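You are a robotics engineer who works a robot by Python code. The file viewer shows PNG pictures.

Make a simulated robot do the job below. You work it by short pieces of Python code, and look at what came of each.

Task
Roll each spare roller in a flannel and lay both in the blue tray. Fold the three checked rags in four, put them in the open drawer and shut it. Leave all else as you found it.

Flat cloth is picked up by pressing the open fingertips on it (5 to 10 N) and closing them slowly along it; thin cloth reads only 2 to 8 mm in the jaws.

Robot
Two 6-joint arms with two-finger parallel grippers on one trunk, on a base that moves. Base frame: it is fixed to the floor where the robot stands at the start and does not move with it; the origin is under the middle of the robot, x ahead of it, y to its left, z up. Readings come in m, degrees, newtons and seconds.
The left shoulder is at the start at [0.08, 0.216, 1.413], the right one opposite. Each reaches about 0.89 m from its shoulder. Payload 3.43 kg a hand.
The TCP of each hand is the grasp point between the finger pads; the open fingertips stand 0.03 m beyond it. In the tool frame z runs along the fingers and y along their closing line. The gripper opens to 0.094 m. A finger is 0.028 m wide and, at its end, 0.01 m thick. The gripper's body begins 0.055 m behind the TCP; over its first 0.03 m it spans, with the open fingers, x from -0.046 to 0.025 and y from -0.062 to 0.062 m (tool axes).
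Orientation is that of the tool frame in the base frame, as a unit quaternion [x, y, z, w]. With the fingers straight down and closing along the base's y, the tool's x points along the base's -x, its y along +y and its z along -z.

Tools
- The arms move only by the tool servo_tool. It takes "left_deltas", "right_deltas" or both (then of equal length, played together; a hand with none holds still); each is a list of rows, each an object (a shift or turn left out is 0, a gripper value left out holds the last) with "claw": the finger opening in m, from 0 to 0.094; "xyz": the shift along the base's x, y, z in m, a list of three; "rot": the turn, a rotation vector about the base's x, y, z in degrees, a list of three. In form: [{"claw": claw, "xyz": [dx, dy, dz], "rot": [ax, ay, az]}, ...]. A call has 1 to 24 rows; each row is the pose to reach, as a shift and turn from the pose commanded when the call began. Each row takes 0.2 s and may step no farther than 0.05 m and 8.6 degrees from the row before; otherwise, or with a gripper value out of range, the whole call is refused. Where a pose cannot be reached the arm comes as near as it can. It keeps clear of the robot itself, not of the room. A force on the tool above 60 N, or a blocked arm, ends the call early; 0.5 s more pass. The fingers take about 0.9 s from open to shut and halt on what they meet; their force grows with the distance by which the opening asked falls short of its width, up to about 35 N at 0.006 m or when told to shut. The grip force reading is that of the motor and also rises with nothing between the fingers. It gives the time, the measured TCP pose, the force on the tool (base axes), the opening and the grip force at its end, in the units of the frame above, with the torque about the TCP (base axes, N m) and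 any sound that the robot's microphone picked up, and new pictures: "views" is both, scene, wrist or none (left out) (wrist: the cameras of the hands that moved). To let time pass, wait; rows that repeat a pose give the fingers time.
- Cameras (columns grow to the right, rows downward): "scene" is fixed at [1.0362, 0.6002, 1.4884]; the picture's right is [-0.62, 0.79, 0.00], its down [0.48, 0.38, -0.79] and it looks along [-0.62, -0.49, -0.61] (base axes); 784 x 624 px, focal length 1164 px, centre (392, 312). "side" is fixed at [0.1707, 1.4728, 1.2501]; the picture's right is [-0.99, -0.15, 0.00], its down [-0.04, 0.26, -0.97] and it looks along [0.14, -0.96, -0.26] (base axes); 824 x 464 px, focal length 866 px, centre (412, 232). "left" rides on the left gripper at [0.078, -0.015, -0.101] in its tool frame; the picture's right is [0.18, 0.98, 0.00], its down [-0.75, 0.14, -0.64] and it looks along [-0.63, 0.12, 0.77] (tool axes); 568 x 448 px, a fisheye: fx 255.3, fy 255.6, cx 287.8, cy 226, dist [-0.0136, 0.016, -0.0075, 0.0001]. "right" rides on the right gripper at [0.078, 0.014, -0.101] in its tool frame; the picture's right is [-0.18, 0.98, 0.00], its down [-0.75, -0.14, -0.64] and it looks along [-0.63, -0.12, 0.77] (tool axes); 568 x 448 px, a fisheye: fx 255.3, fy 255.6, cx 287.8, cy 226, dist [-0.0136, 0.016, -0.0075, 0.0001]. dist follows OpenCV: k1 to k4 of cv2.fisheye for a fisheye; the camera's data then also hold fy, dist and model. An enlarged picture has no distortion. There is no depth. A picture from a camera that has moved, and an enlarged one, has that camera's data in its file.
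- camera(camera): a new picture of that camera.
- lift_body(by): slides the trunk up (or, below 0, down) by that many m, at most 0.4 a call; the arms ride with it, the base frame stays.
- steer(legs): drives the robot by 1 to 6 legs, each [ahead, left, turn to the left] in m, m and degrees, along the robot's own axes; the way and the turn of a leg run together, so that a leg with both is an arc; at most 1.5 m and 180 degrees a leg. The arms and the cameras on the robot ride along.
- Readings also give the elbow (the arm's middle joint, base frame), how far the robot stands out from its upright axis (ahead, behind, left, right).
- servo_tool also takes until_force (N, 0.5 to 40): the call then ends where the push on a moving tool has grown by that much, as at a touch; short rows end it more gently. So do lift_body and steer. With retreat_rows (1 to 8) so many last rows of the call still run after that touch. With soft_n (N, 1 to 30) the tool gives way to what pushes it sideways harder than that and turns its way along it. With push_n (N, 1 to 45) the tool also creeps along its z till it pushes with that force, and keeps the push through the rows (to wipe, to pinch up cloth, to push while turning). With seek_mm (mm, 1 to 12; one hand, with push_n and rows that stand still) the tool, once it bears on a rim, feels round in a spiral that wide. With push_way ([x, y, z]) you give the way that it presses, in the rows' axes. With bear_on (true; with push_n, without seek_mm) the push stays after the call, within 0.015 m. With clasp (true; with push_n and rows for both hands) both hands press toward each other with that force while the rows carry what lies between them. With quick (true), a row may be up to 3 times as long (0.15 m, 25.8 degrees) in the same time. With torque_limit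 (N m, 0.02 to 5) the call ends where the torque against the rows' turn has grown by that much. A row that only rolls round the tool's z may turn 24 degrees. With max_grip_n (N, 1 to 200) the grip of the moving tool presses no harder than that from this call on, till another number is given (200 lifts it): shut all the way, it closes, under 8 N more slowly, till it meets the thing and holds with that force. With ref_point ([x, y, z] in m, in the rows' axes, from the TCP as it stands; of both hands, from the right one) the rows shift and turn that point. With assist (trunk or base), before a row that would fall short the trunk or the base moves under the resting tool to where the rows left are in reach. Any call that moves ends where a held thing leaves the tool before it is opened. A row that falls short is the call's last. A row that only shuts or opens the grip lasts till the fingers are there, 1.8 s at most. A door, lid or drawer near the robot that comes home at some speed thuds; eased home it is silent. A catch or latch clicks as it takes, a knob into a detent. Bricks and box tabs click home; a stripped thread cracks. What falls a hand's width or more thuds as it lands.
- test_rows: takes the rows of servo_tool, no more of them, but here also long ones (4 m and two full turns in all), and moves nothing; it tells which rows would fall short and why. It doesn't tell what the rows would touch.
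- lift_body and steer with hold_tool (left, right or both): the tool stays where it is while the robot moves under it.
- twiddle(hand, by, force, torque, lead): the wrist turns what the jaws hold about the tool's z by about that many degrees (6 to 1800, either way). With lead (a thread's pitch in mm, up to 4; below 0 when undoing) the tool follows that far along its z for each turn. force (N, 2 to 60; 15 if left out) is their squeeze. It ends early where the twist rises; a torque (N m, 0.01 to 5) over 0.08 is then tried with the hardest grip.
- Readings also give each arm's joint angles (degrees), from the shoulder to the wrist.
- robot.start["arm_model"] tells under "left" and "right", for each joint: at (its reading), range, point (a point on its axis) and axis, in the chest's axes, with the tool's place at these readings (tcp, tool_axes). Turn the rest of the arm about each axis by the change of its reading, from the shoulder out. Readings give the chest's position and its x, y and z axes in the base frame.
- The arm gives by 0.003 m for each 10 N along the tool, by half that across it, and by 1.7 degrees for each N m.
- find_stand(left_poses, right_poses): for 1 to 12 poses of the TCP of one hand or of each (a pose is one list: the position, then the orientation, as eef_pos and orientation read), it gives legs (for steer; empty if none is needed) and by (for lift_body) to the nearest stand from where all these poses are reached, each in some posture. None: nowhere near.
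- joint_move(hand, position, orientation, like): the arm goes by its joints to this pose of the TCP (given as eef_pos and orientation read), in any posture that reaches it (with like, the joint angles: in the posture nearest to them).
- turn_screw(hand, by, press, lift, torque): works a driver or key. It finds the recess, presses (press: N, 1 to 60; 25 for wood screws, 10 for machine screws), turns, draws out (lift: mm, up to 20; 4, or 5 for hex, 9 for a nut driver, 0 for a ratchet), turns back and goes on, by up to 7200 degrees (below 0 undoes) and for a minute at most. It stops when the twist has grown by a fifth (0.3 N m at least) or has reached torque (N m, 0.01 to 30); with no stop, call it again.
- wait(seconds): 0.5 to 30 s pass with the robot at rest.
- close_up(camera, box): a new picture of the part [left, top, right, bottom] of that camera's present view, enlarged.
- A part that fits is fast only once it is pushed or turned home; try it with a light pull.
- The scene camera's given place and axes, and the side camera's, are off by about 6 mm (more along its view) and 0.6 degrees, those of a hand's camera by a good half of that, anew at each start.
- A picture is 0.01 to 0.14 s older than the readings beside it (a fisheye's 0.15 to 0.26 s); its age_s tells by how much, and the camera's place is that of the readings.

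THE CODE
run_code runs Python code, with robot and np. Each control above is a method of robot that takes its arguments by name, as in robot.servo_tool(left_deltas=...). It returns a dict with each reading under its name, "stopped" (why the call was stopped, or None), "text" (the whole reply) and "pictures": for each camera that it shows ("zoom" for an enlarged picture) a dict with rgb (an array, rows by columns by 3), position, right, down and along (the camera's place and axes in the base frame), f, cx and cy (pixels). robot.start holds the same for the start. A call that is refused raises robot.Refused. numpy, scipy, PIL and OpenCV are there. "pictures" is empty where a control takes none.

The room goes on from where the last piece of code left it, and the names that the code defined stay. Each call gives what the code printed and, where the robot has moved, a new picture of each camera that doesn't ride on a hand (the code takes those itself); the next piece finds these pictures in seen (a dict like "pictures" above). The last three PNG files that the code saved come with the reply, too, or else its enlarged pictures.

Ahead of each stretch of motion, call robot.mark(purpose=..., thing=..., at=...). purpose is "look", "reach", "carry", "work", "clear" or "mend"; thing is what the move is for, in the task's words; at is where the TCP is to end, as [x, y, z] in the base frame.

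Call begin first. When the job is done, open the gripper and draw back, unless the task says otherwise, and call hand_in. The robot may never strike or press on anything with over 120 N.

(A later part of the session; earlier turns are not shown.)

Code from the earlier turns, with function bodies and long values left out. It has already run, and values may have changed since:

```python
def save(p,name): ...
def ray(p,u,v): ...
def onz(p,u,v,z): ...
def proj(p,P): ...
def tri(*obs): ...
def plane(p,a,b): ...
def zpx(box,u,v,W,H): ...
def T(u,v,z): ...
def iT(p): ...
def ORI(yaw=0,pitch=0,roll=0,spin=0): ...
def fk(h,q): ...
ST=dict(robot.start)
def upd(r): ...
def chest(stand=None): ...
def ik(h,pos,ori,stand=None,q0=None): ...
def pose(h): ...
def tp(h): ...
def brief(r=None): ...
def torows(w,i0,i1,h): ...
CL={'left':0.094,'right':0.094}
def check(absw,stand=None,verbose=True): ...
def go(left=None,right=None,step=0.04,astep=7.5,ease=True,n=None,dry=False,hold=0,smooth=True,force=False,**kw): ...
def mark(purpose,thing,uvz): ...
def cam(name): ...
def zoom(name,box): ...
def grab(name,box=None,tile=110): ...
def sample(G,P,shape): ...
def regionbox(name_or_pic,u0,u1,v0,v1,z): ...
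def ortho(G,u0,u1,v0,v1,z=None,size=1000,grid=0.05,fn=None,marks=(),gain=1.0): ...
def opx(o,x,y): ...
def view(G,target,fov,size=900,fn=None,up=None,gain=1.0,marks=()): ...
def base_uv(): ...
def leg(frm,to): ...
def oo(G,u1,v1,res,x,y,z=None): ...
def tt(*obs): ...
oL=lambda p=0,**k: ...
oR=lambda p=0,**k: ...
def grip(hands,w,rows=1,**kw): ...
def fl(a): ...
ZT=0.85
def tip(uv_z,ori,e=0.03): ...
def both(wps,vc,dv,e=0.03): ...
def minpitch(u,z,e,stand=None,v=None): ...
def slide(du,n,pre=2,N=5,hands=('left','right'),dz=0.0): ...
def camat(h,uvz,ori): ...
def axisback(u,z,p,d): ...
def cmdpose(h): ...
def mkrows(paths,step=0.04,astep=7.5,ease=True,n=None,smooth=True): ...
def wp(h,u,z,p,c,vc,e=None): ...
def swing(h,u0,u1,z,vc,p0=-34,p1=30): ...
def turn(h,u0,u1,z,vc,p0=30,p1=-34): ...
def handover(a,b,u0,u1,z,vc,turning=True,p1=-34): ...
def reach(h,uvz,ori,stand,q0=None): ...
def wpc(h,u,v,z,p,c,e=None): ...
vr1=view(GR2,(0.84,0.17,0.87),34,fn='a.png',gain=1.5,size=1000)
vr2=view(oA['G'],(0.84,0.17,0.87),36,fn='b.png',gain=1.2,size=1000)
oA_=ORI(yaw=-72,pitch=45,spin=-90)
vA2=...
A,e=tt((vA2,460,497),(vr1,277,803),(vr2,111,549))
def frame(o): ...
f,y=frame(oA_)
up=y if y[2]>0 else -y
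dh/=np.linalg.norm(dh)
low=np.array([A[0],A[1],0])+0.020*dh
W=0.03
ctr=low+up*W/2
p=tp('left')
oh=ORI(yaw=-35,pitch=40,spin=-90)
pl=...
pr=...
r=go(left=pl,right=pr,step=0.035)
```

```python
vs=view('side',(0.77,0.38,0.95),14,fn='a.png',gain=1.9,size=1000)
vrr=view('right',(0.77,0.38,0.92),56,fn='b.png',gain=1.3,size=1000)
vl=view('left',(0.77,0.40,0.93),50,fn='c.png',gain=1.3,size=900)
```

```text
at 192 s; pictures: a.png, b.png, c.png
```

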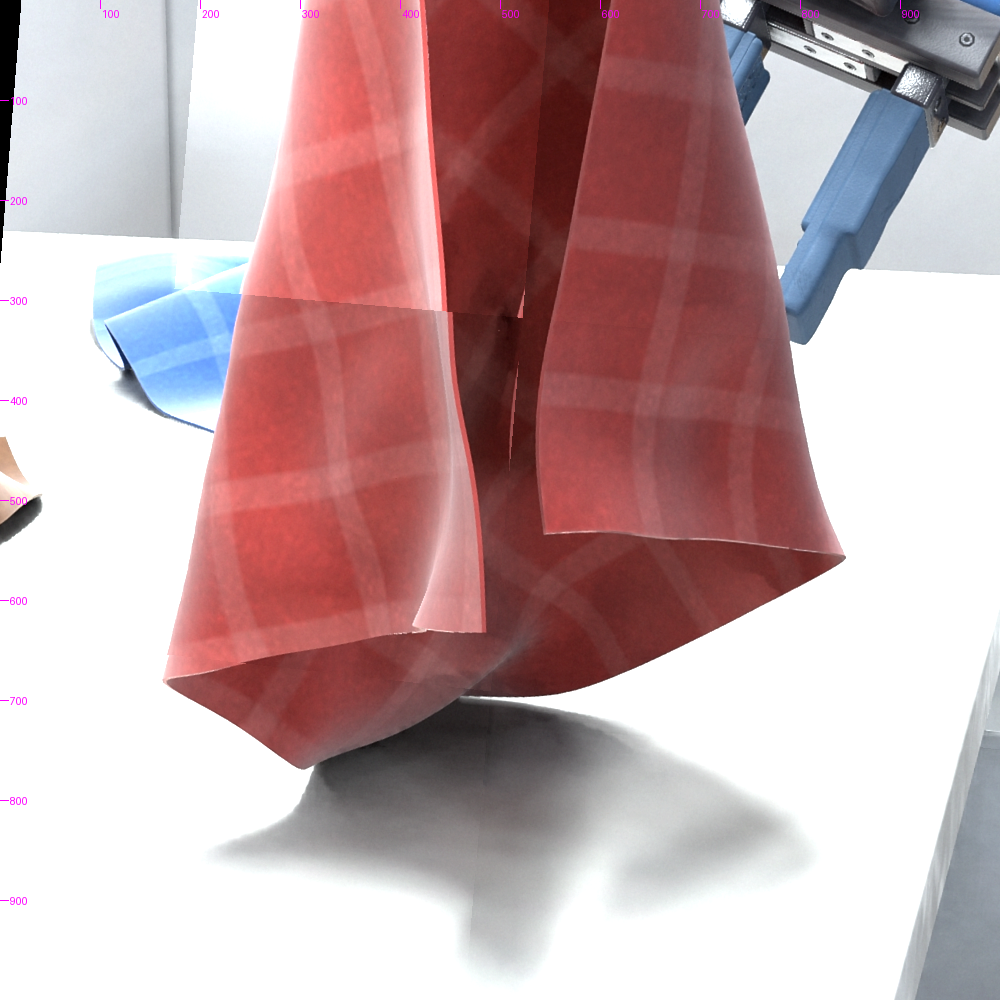

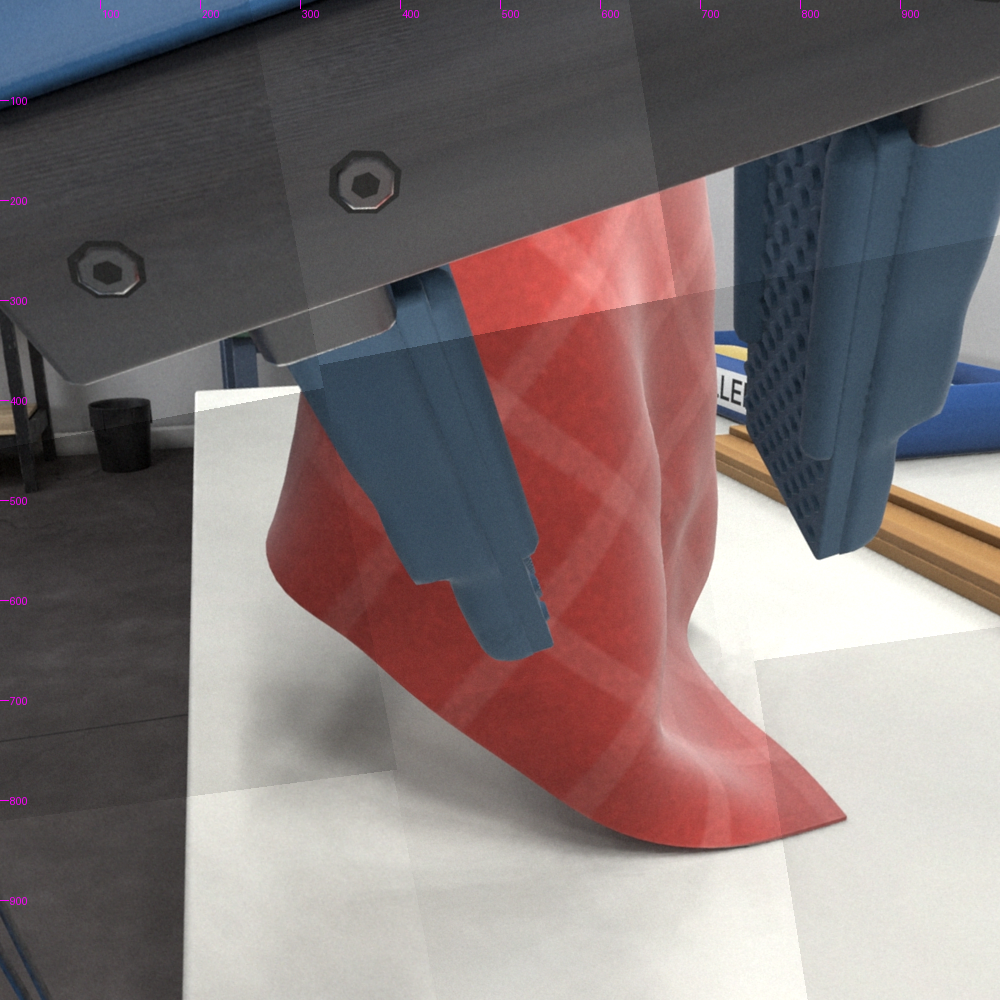

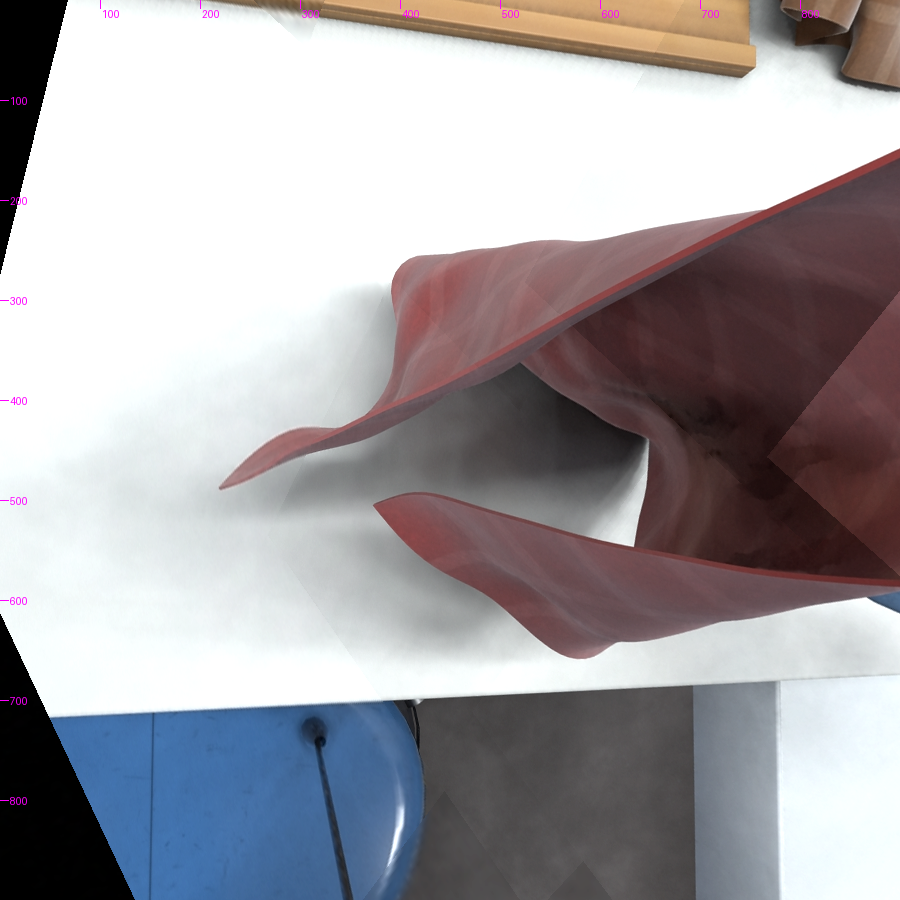

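```python
print('D',tt((vs,486,632),(vl,219,489)),'B',tt((vs,544,534),(vl,374,505)),'foldB',tt((vs,846,557),(vl,585,658)))
print('tips',tp('left')+0.03*frame(pose('left')[1])[0],'C',iT(onz(vrr,847,818,ZT+.003)))
for pos in[(0.84,0.50,1.28),(0.84,0.60,1.28),(0.88,0.58,1.28),(0.80,0.66,1.28)]:
    for p in(45,55,65):
        best=None;q=ST['left_joint angles']
        for yw in range(-30,70,5):
            o=ORI(yaw=yw,pitch=p,spin=-90);q,e=ik('left',T(*tip(pos,o)),o,None,q)
            if e<1: best=(yw,q)
        print(pos,p,best)
for az in(-10,10,30,50):
    for pos in[(0.78,0.48,1.0),(0.80,0.56,1.0)]:
        o=ORI(yaw=az,pitch=80,spin=90+90)
        o=ORI(yaw=az,pitch=80,spin=0)
        print(az,pos,ik('right',T(*tip(pos,o)),o,None,[0,-10,0,100,0,-20,0]))
```

```text
D (array([0.7526, 0.4897, 0.9513]), array([0.0009, 0.0009])) B (array([0.748, 0.436, 0.959]), array([0.0001, 0.0001])) foldB (array([0.6849, 0.3419, 0.9279]), array([0.0006, 0.0006]))
tips [0.7792 0.3805 1.2105] C [0.8373 0.2709 0.853 ]
(0.84, 0.5, 1.28) 45 (-5, array([ -45.4,   20.2,    0. ,  135.3,  -30.5, -114.9,  -72.7]))
(0.84, 0.5, 1.28) 55 (30, array([ -56.4,   25. ,    0. ,  117. ,  -64.4, -115. ,  -47.4]))
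(0.84, 0.5, 1.28) 65 (40, array([ -58.9,   25.7,    0. ,  107.4,  -76.7, -113.1,  -38.4]))
(0.84, 0.6, 1.28) 45 None
(0.84, 0.6, 1.28) 55 (35, array([ -47.4,   17.9,    0. ,  129.6,  -63.9, -115. ,  -53.9]))
(0.84, 0.6, 1.28) 65 (50, array([ -50.3,   20.1,    0. ,  117. ,  -79.3, -114.9,  -42.4]))
(0.88, 0.58, 1.28) 45 (5, array([ -34. ,   20. ,    0. ,  135.7,  -29.4, -114.8,  -73.4]))
(0.88, 0.58, 1.28) 55 (40, array([ -45.3,   24.6,    0. ,  117.8,  -63.8, -114.5,  -48. ]))
(0.88, 0.58, 1.28) 65 (50, array([ -47.9,   25.2,    0. ,  108.3,  -76.3, -112.5,  -38.9]))
(0.8, 0.66, 1.28) 45 None
(0.8, 0.66, 1.28) 55 (30, array([ -44.3,    8.2,    0. ,  145.6,  -60.3, -114.7,  -62.1]))
(0.8, 0.66, 1.28) 65 (50, array([ -49. ,   11.2,    0. ,  130.9,  -80.7, -115. ,  -48. ]))
-10 (0.78, 0.48, 1.0) (array([-62.6, -17.3,   0. ,  95.4, -83.4, -71. ,  99.3]), 0.0)
-10 (0.8, 0.56, 1.0) (array([-66.2,  -4.9,   0. ,  84.3, -82.4, -74.6,  98.3]), 0.0)
10 (0.78, 0.48, 1.0) (array([-49.5, -27.2,   0. , 101.9,  86.9,  38.7, -78. ]), 0.0)
10 (0.8, 0.56, 1.0) (array([-58.3, -15.9,   0. ,  94.3,  93. ,  47.3, -83.4]), 0.0)
30 (0.78, 0.48, 1.0) (array([ -20. ,  -30.3,    0. ,  103.5,  123.3,  -11.9, -125.6]), 0.0)
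30 (0.8, 0.56, 1.0) (array([-40. , -21.8,   0. ,  98.6,  72.8,  10.2, -70.8]), 0.0)
50 (0.78, 0.48, 1.0) (array([   3.9,  -23.9,    0. ,  100. ,   87.9,  -52.9, -100. ]), 0.0)
50 (0.8, 0.56, 1.0) (array([-18.2, -19.4,   0. ,  97. ,  91.2, -31.4, -97.6]), 0.0)
at 192 s; pictures: none, as the robot has not moved
```

```python
def tw(p,o,c=None): return (tip(p,o),o,c)
pl=[tw((0.81,0.43,1.275),ORI(yaw=-10,pitch=48,spin=-90)),tw((0.86,0.54,1.29),ORI(yaw=38,pitch=60,spin=-87))]
pr=[((0.68,0.25,1.02),ORI(yaw=48,pitch=52,spin=25),None),tw((0.665,0.395,1.035),ORI(yaw=42,pitch=66,spin=0),0.035)]
mark('reach','red checked rag',pr[-1][0])
go(left=pl,right=pr,step=0.035,dry=True)
r=go(left=pl,right=pr,step=0.03,astep=6.5);brief(r)
r=upd(robot.wait(seconds=1.0))
save(cam('right'),'r.png');vl=view('left',(0.82,0.52,1.0),64,fn='c.png',gain=1.3,size=900)
```

```text
left rows 12 maxerr 0.0 bad [] qmin [ -56.8   14.8    0.   115.4  -70.2 -113.1  -78.9] qmax [ -52.6   24.9    0.   131.3  -11.9 -104.3  -43.1] maxdq 6.3
right rows 12 maxerr 0.0 bad [] qmin [  46.9  -43.3    0.   105.7   40.9 -105.2 -122.2] qmax [ 56.8  -8.1   0.  125.5  66.3 -85.9 -96.8] maxdq 5.5
left uvz [0.7792 0.4162 1.2792] z [ 0.66 -0.23 -0.71] y [ 0.67 -0.24  0.7 ] open 0.002 grip 21.2 F [ 0.8 -0.5 -1.2] q [-55.2, 18.9, 0.0, 130.9, -26.0, -109.1, -72.4]
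right uvz [0.7065 0.2178 1.0003] z [ 0.43  0.56 -0.71] y [-0.9   0.29 -0.32] open 0.0403 grip 0.0 F [ 0.5  0.8 -0.1] q [50.8, -13.1, 0.0, 111.1, 45.4, -105.0, -120.8]
chest [0.3666 0.5315 1.4995] head 16.2 t 193.3
  > right hand out of reach, approached as far as the arm can: row 3 (row 3: the arm would meet the robot's body; short by 0.019 m and 3.0 degrees)
  > left joints allow a turn about the tool's z of: [100.0, -240.0]
  > right joints allow a turn about the tool's z of: [290.0, -50.0]
at 197 s; pictures: scene, side, r.png, c.png
```

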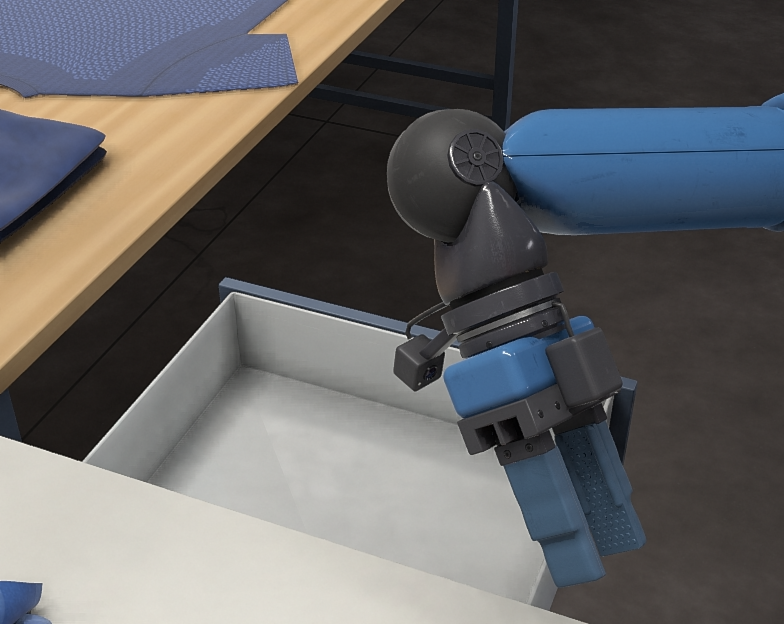

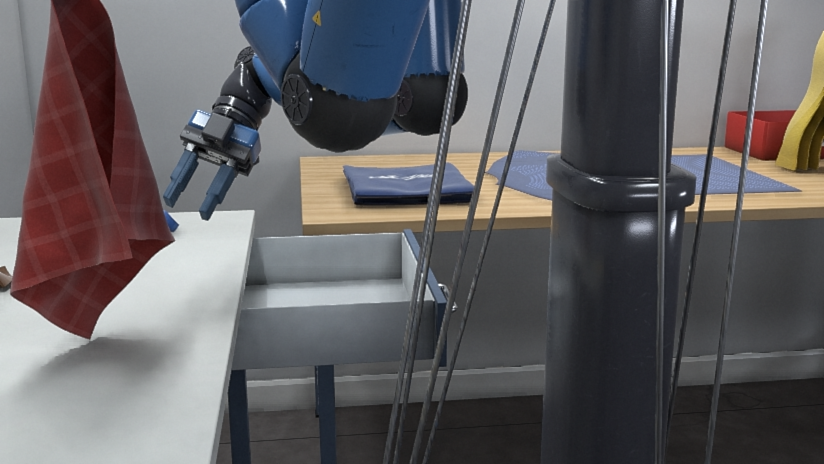

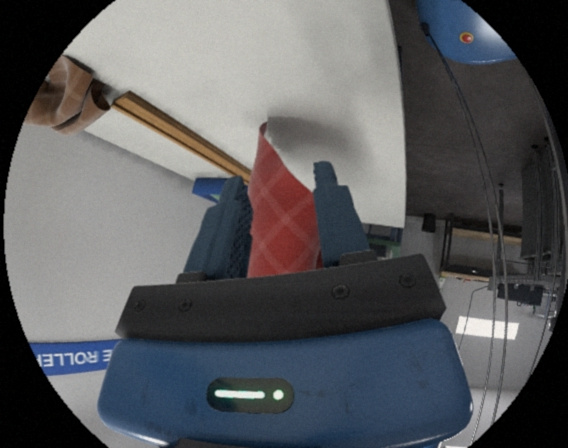

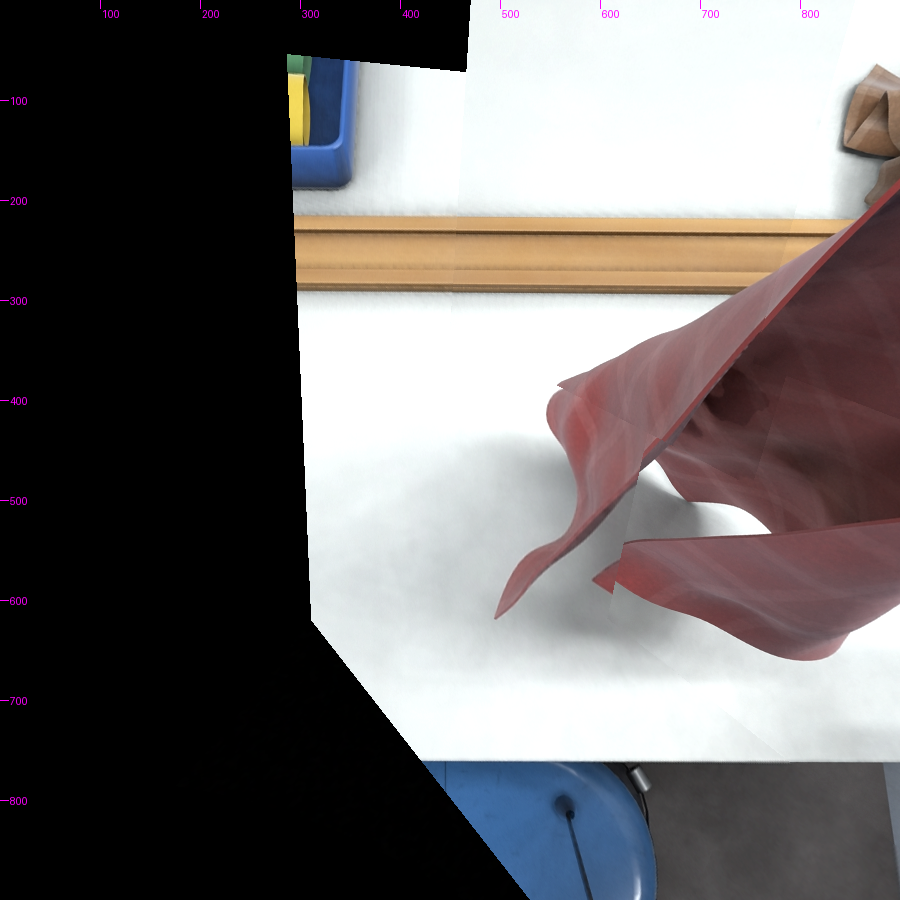

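```python
def test(absw,verbose=False):
    N=len(next(iter(absw.values())))-1
    idx=np.unique(np.linspace(0,N,min(N,24)+1).round().astype(int))
    args={h+'_deltas':[{k:v for k,v in r.items() if k!='claw'} for r in torows([w[i] for i in idx],0,len(idx)-1,h)] for h,w in absw.items()}
    r=robot.test_rows(**args)
    if verbose: print(r['text'])
    return r
def dry(left=None,right=None,**k):
    paths={h:w for h,w in(('left',left),('right',right)) if w is not None}
    a=mkrows(paths,**k);check(a);return test(a,True)
CL['right']=0.04
pl=[tw((0.87,0.49,1.285),ORI(yaw=10,pitch=54,spin=-89)),tw((0.92,0.56,1.295),ORI(yaw=40,pitch=62,spin=-87))]
pr=[tw((0.77,0.34,1.0),ORI(yaw=42,pitch=52,spin=20),None),tw((0.77,0.44,1.035),ORI(yaw=30,pitch=64,spin=0),0.035)]
r=dry(pl,pr);print({k:v for k,v in r.items() if k not in('text','pictures')})
```

```text
left rows 10 maxerr 0.0 bad [] qmin [ -55.1   19.     0.   108.5  -67.2 -109.1  -72.3] qmax [ -45.4   28.4    0.   130.9  -26.  -105.9  -41.5] maxdq 4.9
right rows 10 maxerr 0.0 bad [] qmin [  -7.6  -34.4    0.   111.    39.  -105.1 -120.9] qmax [ 50.8 -13.    0.  123.6  51.  -33.2 -44.4] maxdq 13.7
right hand would fall short: row 1, 2, 3, 4, 5, 6, 7, 8, 9, 10 (row 1: the arm would meet the robot's body; short by 0.015 m and 2.0 degrees; another posture of the arm reaches the last pose; with assist the robot looks for a place from which the rows are in reach)
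{'stopped': None, 'right hand would fall short': "row 1, 2, 3, 4, 5, 6, 7, 8, 9, 10 (row 1: the arm would meet the robot's body; short by 0.015 m and 2.0 degrees; another posture of the arm reaches the last pose; with assist the robot looks for a place from which the rows are in reach)"}
at 197 s; pictures: scene, side
```

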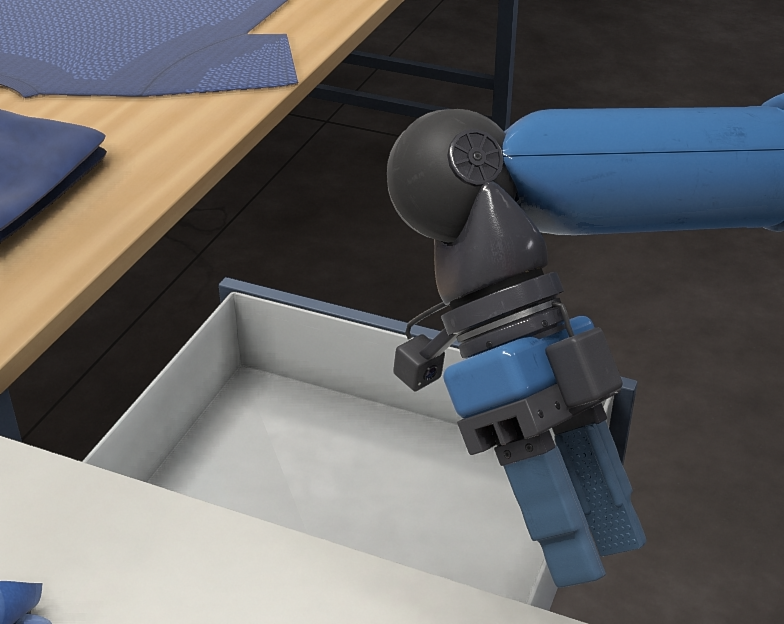

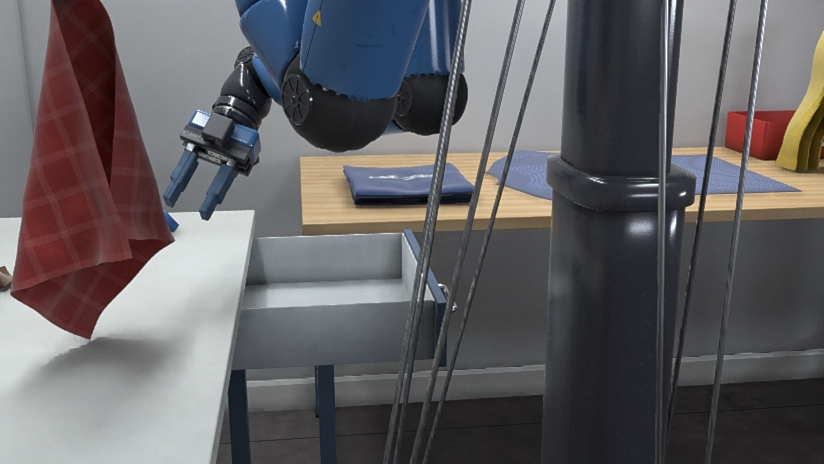

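```python
o0=pose('right')[1]
pl=[tw((0.86,0.48,1.283),ORI(yaw=2,pitch=52,spin=-90)),tw((0.90,0.54,1.292),ORI(yaw=28,pitch=59,spin=-88)),tw((0.92,0.56,1.295),ORI(yaw=40,pitch=62,spin=-87))]
pr=[((0.735,0.285,1.0),ORI(yaw=46,pitch=43,spin=40),None),tw((0.765,0.39,1.0),ORI(yaw=34,pitch=50,spin=18),None),tw((0.775,0.44,1.035),ORI(yaw=28,pitch=63,spin=0),0.035)]
r=dry(pl,pr)
```

```text
left rows 12 maxerr 0.0 bad [] qmin [ -55.1   19.     0.   108.5  -67.2 -109.1  -72.3] qmax [ -45.4   28.4    0.   131.   -26.  -105.5  -41.5] maxdq 4.7
right rows 12 maxerr 0.0 bad [] qmin [ -10.3  -33.8    0.   111.    30.9 -105.1 -120.9] qmax [ 50.8 -13.    0.  123.9  45.4 -32.1 -35.2] maxdq 12.8
right hand would fall short: row 1, 2, 3, 4, 5, 6, 7, 8, 9, 10, 11, 12 (row 1: the arm would meet the robot's body; short by 0.012 m and 2.0 degrees; another posture of the arm reaches the last pose; with assist the robot looks for a place from which the rows are in reach)
at 197 s; pictures: scene, side
```

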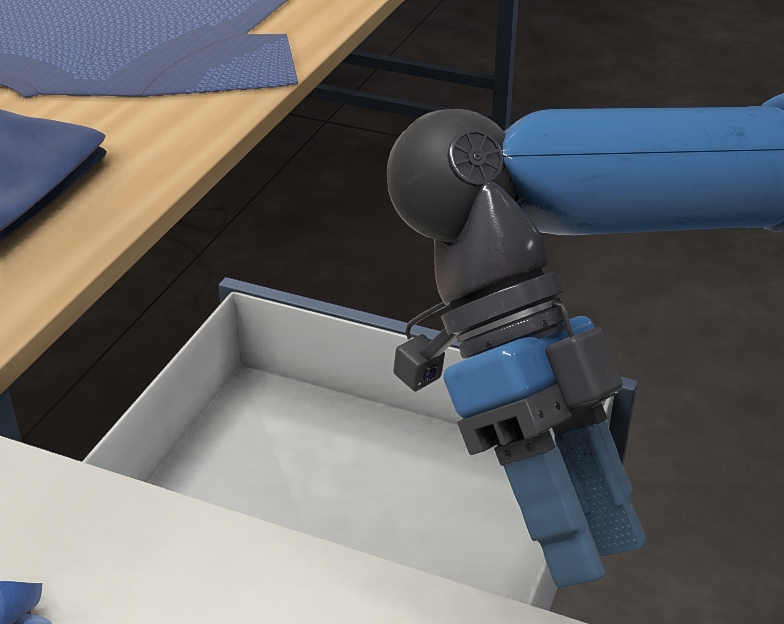

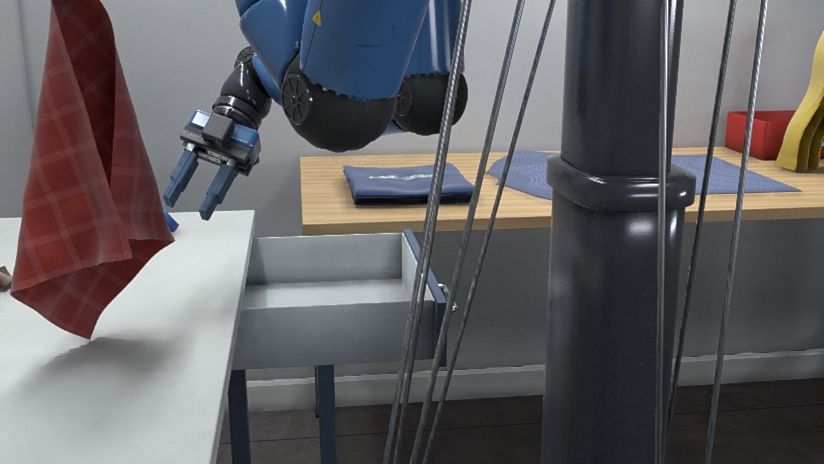

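```python
def wrist_to_tcp(w,o): return np.array(w)+0.205*iT(o.apply([0,0,1]))
def elbows(absw):
    for h,w in absw.items():
        q=ST[h+'_joint angles'];out=[]
        for p,o,c in w:
            q,e=ik(h,T(*p),o,None,q);el=fk(h,q)[2][3];out.append(round(float(np.hypot(el[0],el[1])),3))
        print(h,'elbow radius',out)
o1=ORI(yaw=52,pitch=43,spin=45);o2=ORI(yaw=42,pitch=44,spin=28);o3=ORI(yaw=32,pitch=54,spin=10);o4=ORI(yaw=28,pitch=63,spin=0)
pl=[tw((0.86,0.48,1.283),ORI(yaw=2,pitch=52,spin=-90)),tw((0.90,0.54,1.292),ORI(yaw=28,pitch=59,spin=-88)),tw((0.92,0.56,1.295),ORI(yaw=40,pitch=62,spin=-87)),(None,None,None)]
pr=[(wrist_to_tcp((0.665,0.135,1.146),o1),o1,0.035),(wrist_to_tcp((0.675,0.24,1.145),o2),o2,None),(wrist_to_tcp((0.62,0.32,1.14),o3),o3,None),tw((0.775,0.44,1.035),o4)]
print([p[0] for p in pr])
a=mkrows({'left':pl,'right':pr});elbows(a);r=test(a,True)
```

```text
[array([0.7511, 0.2452, 0.9961]), array([0.7808, 0.3353, 0.9975]), array([0.7606, 0.4079, 1.0195]), array([0.7514, 0.4275, 1.0486])]
left elbow radius [0.19, 0.193, 0.198, 0.203, 0.207, 0.21, 0.213, 0.217, 0.221, 0.226, 0.231, 0.234, 0.234, 0.234, 0.234]
right elbow radius [0.187, 0.191, 0.197, 0.199, 0.199, 0.193, 0.19, 0.19, 0.192, 0.196, 0.206, 0.223, 0.238, 0.253, 0.262]
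every row is in reach
at 197 s; pictures: scene, side
```

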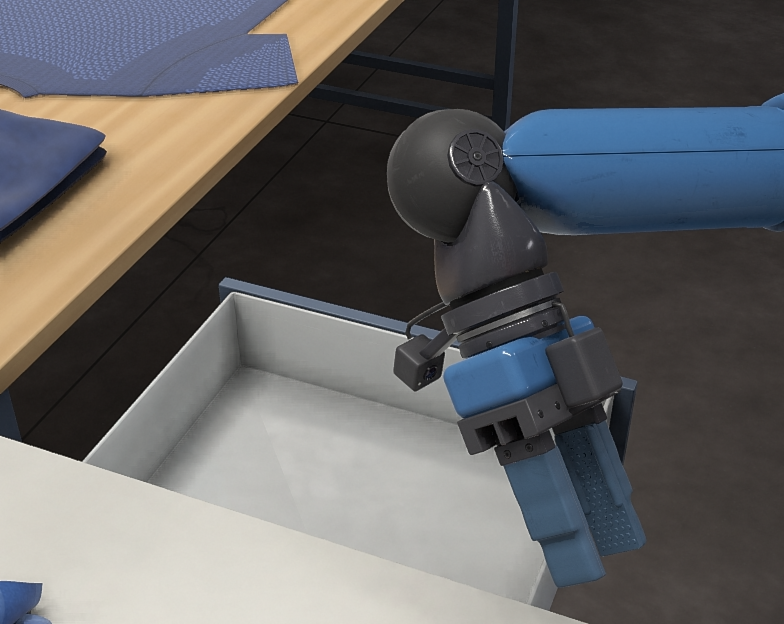

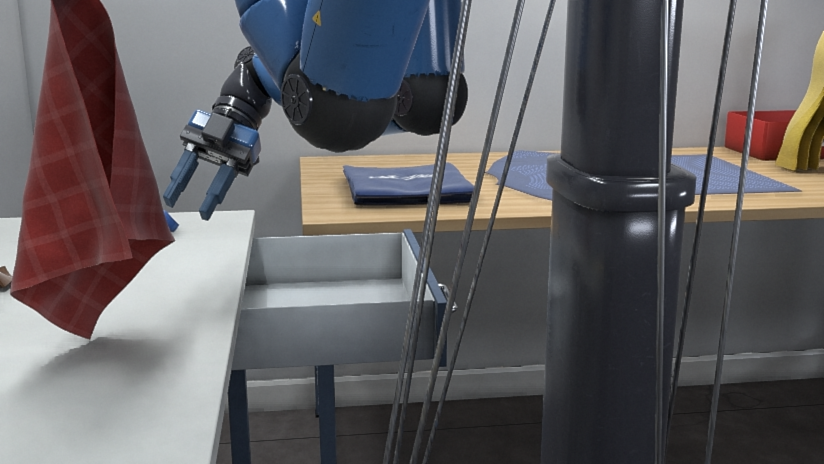

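```python
def go(left=None,right=None,step=0.04,astep=7.5,ease=True,n=None,hold=0,smooth=True,force=False,**kw):
    paths={h:w for h,w in(('left',left),('right',right)) if w is not None}
    absw=mkrows(paths,step,astep,ease,n,smooth)
    for h in absw: absw[h]+= [absw[h][-1]]*hold
    if not force:
        t=test(absw)
        if 'fall short' in t['text']:
            check(absw);elbows(absw);raise RuntimeError(t['text'])
    N=len(next(iter(absw.values())))-1;nc=int(np.ceil(N/24));cuts=np.linspace(0,N,nc+1).round().astype(int)
    for a,b in zip(cuts[:-1],cuts[1:]):
        args={h+'_deltas':torows(w,a,b,h) for h,w in absw.items()}
        r=upd(robot.servo_tool(**args,**kw))
        for h,w in absw.items(): CL[h]=float(w[b][2])
        if r['stopped'] or 'out of reach' in r['text']: break
    return r
mark('reach','red checked rag',pr[-1][0])
r=go(left=pl,right=pr,step=0.03,astep=6.5);brief(r)
r=upd(robot.wait(seconds=1.0))
save(cam('right'),'r.png');save(cam('left'),'l.png')
```

```text
left uvz [0.8993 0.5424 1.3094] z [ 0.68  0.57 -0.47] y [0.33 0.34 0.88] open 0.002 grip 20.8 F [-0.6 -2.6 -0.4] q [-45.6, 28.4, 0.0, 108.7, -67.4, -107.2, -41.8]
right uvz [0.7519 0.4272 1.0497] z [ 0.79  0.42 -0.45] y [-0.47  0.88 -0.  ] open 0.0354 grip 0.1 F [ 1.   0.6 -3.1] q [-10.5, -33.9, 0.0, 124.1, 30.4, -31.7, -34.5]
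chest [0.3668 0.5317 1.4995] head 16.1 t 200.7
  > left joints allow a turn about the tool's z of: [130.0, -210.0]
  > right joints allow a turn about the tool's z of: [200.0, -140.0]
at 203 s; pictures: scene, side, r.png, l.png
```

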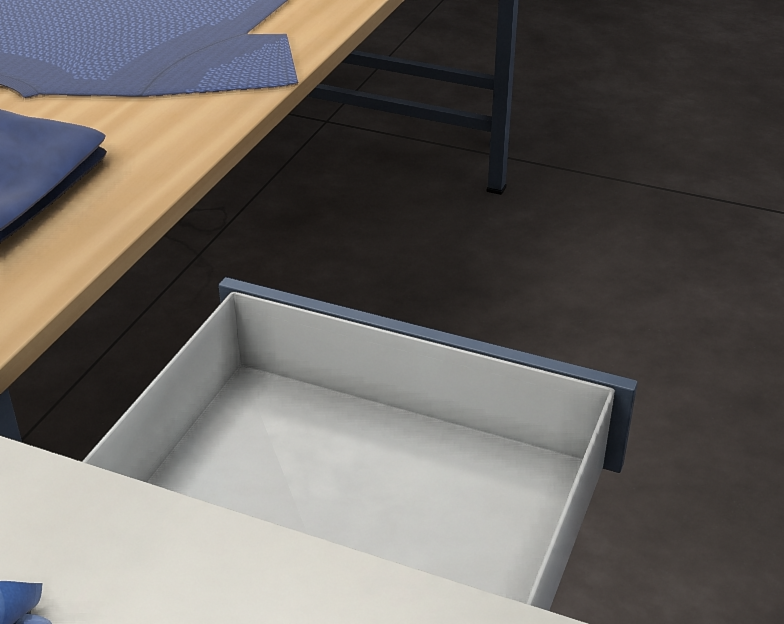

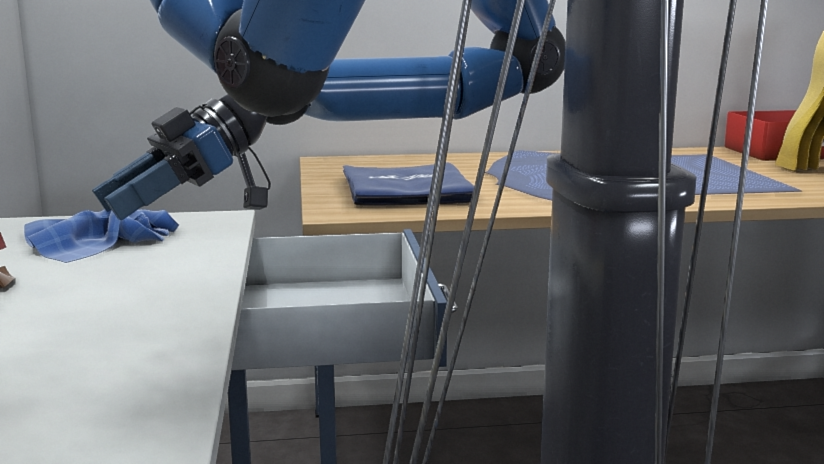

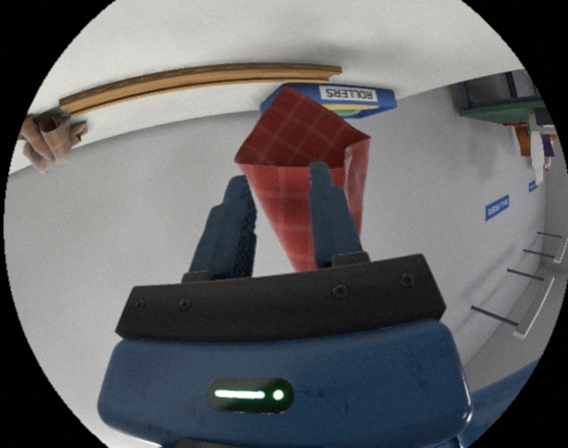

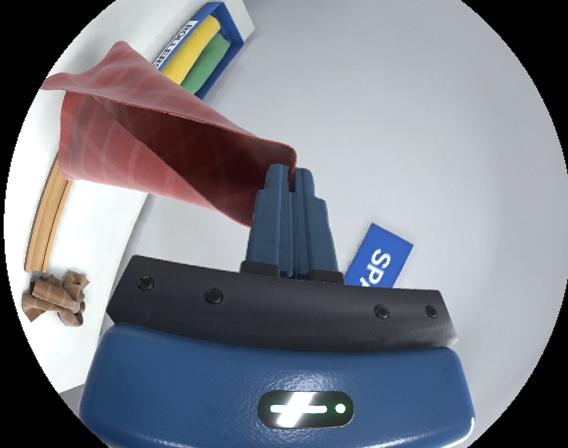

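```python
vrr=view('right',(0.87,0.56,1.04),44,fn='a.png',gain=1.4,size=900)
vl=view('left',(0.87,0.55,1.04),50,fn='b.png',gain=1.2,size=900)
```

```text
at 203 s; pictures: a.png, b.png
```

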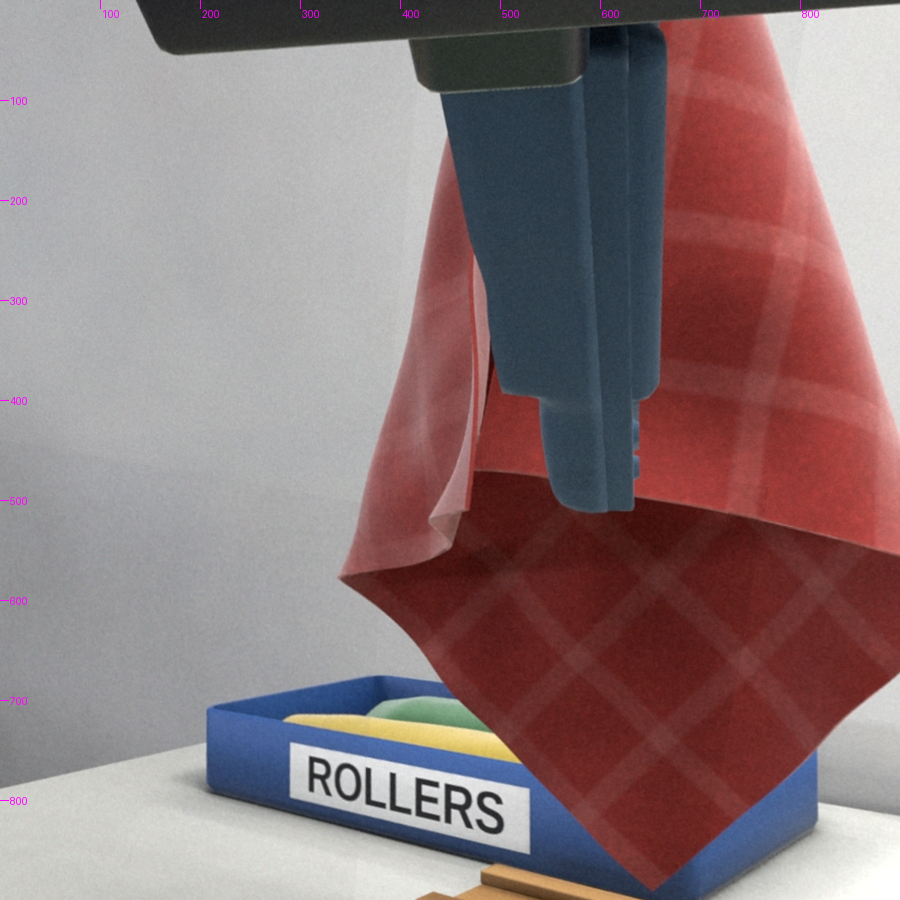

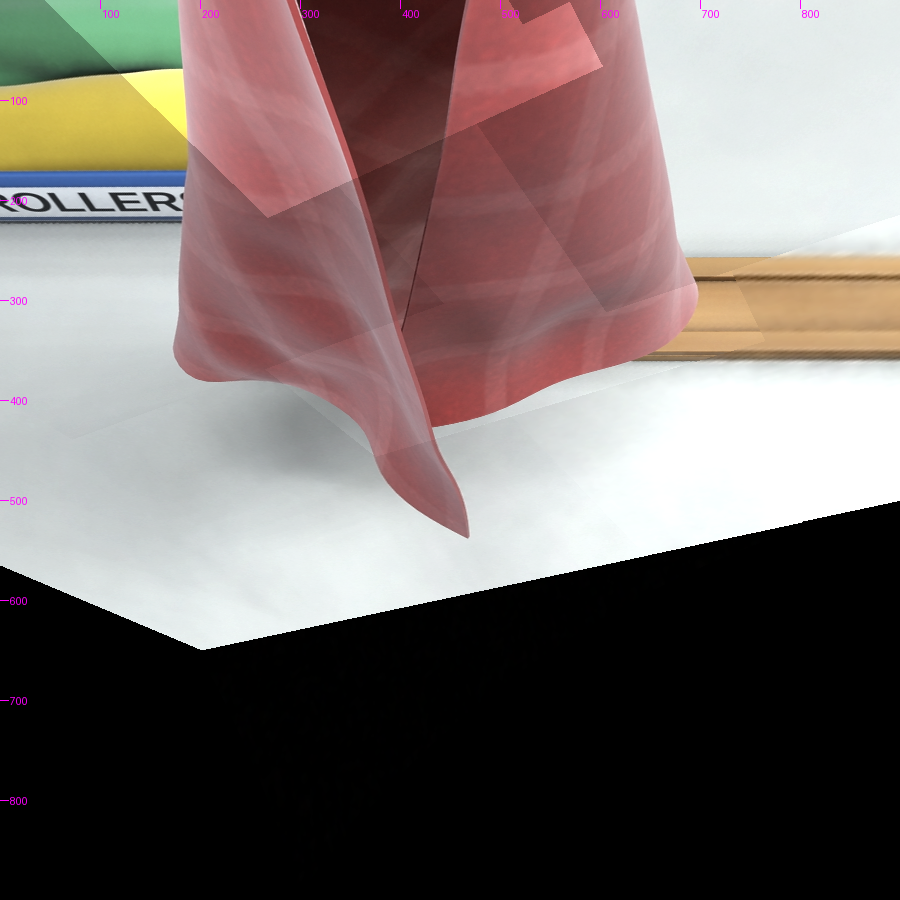

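```python
D,e=tt((vl,469,538),(vrr,467,511));print('D',D,e)
print('bend',tt((vl,388,485),(vrr,430,517)),'inner',tt((vl,350,412),(vrr,451,547)),'B',tt((vl,425,428),(vrr,475,470)),'fold',tt((vl,178,360),(vrr,339,577)))
print('left tips',tp('left')+0.03*frame(pose('left')[1])[0])
```

```text
D [0.8464 0.5414 1.0237] [0.0035 0.0035]
bend (array([0.866 , 0.5688, 1.0218]), array([0.0041, 0.0041])) inner (array([0.8961, 0.5843, 1.0124]), array([0.0039, 0.0039])) B (array([0.8794, 0.5586, 1.0349]), array([0., 0.])) fold (array([0.9231, 0.6541, 0.9994]), array([0.0036, 0.0036]))
left tips [0.9195 0.5594 1.2955]
at 203 s; pictures: none, as the robot has not moved
```

```python
def onray(obs,X):
    o,d=ray(*obs);X=T(*X);return iT(o+d*((X-o)@d))
Dr=onray((vrr,467,511),D);print(Dr)
og=ORI(yaw=45,pitch=68,spin=0);f,_=frame(og)
Pg=Dr+[0,0,0.011]+0.022*f
mark('reach','red checked rag',tip(Pg,og))
r=go(right=[tw(Pg-0.06*f,ORI(yaw=40,pitch=67),0.028),tw(Pg-0.028*f,og)],step=0.025);brief(r)
vrr=view('right',Dr,36,fn='a.png',gain=1.4,size=800)
vl=view('left',Dr,26,fn='b.png',gain=1.2,size=800)
```

```text
[0.8485 0.5386 1.0241]
left uvz [0.8992 0.5425 1.3095] z [ 0.68  0.57 -0.47] y [0.33 0.34 0.88] open 0.002 grip 20.9 F [-0.1 -2.7 -0.2] q [-45.6, 28.4, 0.0, 108.7, -67.4, -107.2, -41.8]
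right uvz [0.8254 0.5148 1.0481] z [ 0.65  0.66 -0.38] y [-0.71  0.7  -0.  ] open 0.0278 grip 0.1 F [ 0.   0.7 -2.1] q [-14.8, -16.1, 0.0, 110.1, 47.4, -39.7, -52.6]
chest [0.3666 0.5316 1.4995] head 16.2 t 204.6
  > right joints allow a turn about the tool's z of: [220.0, -120.0]
at 205 s; pictures: scene, side, a.png, b.png
```

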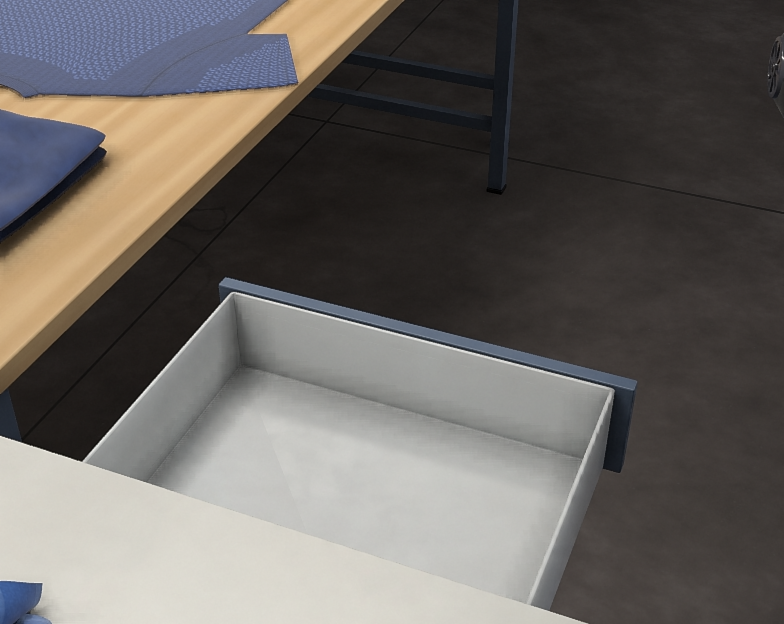

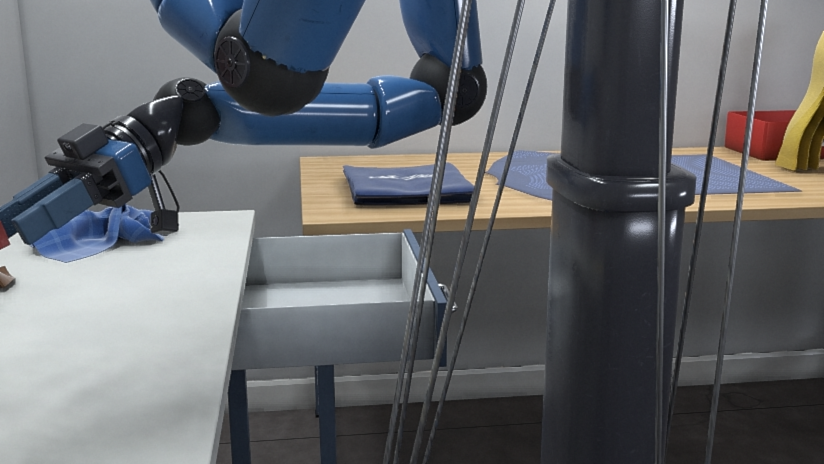

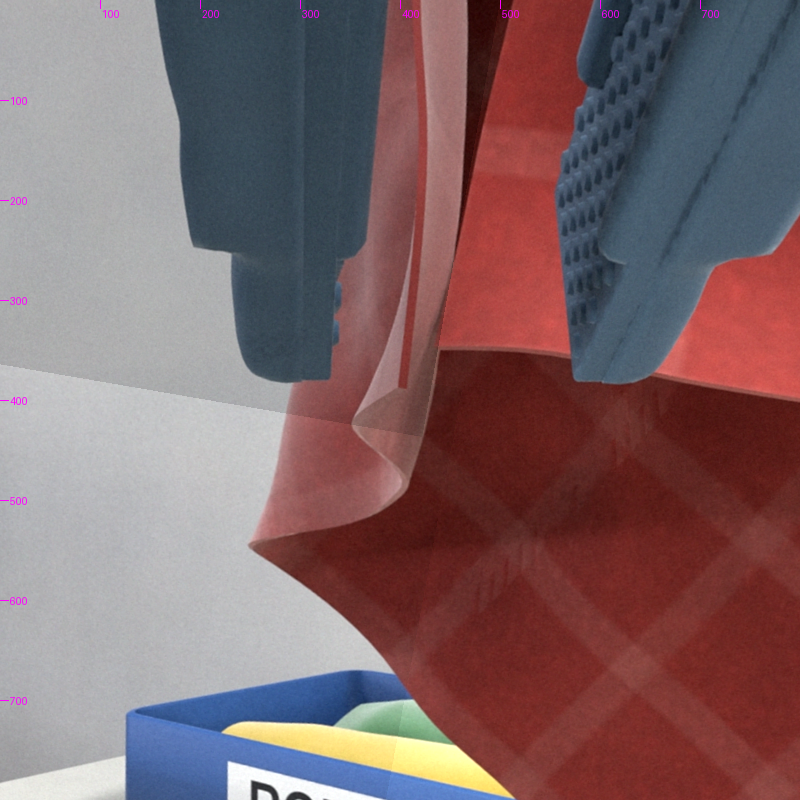

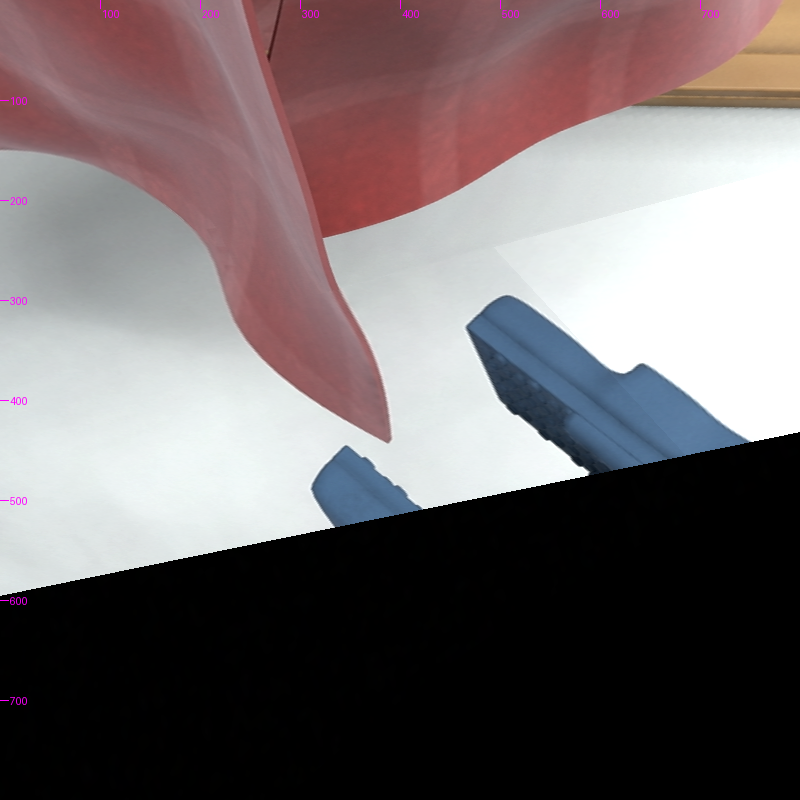

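```python
_,y=frame(og)
r=go(right=[tw(Pg-0.006*f+0.006*y,og)],step=0.012)
r=grip('right',0.0,max_grip_n=25);brief(r)
vrr=view('right',Dr,36,fn='a.png',gain=1.4,size=700)
vl=view('left',Dr,26,fn='b.png',gain=1.2,size=700)
def tips(h): return tp(h)+0.03*frame(pose(h)[1])[0]
print(tips('left'),tips('right'),np.linalg.norm(tips('left')-tips('right')))
```

```text
left uvz [0.8992 0.5425 1.3095] z [ 0.68  0.57 -0.47] y [0.33 0.34 0.88] open 0.002 grip 21.4 F [ 0.  -2.5  0.2] q [-45.6, 28.4, 0.0, 108.7, -67.4, -107.2, -41.8]
right uvz [0.8358 0.5329 1.0402] z [ 0.66  0.65 -0.37] y [-0.7   0.71 -0.  ] open 0.002 grip 20.9 F [ 0.7  0.4 -0.3] q [-18.3, -13.9, 0.0, 106.6, 45.1, -35.6, -49.9]
chest [0.3665 0.5317 1.4995] head 16.2 t 208.6
  > right joints allow a turn about the tool's z of: [220.0, -120.0]
[0.9195 0.5595 1.2955] [0.8556 0.5524 1.029 ] 0.27416739791065003
at 209 s; pictures: scene, side, a.png, b.png
```

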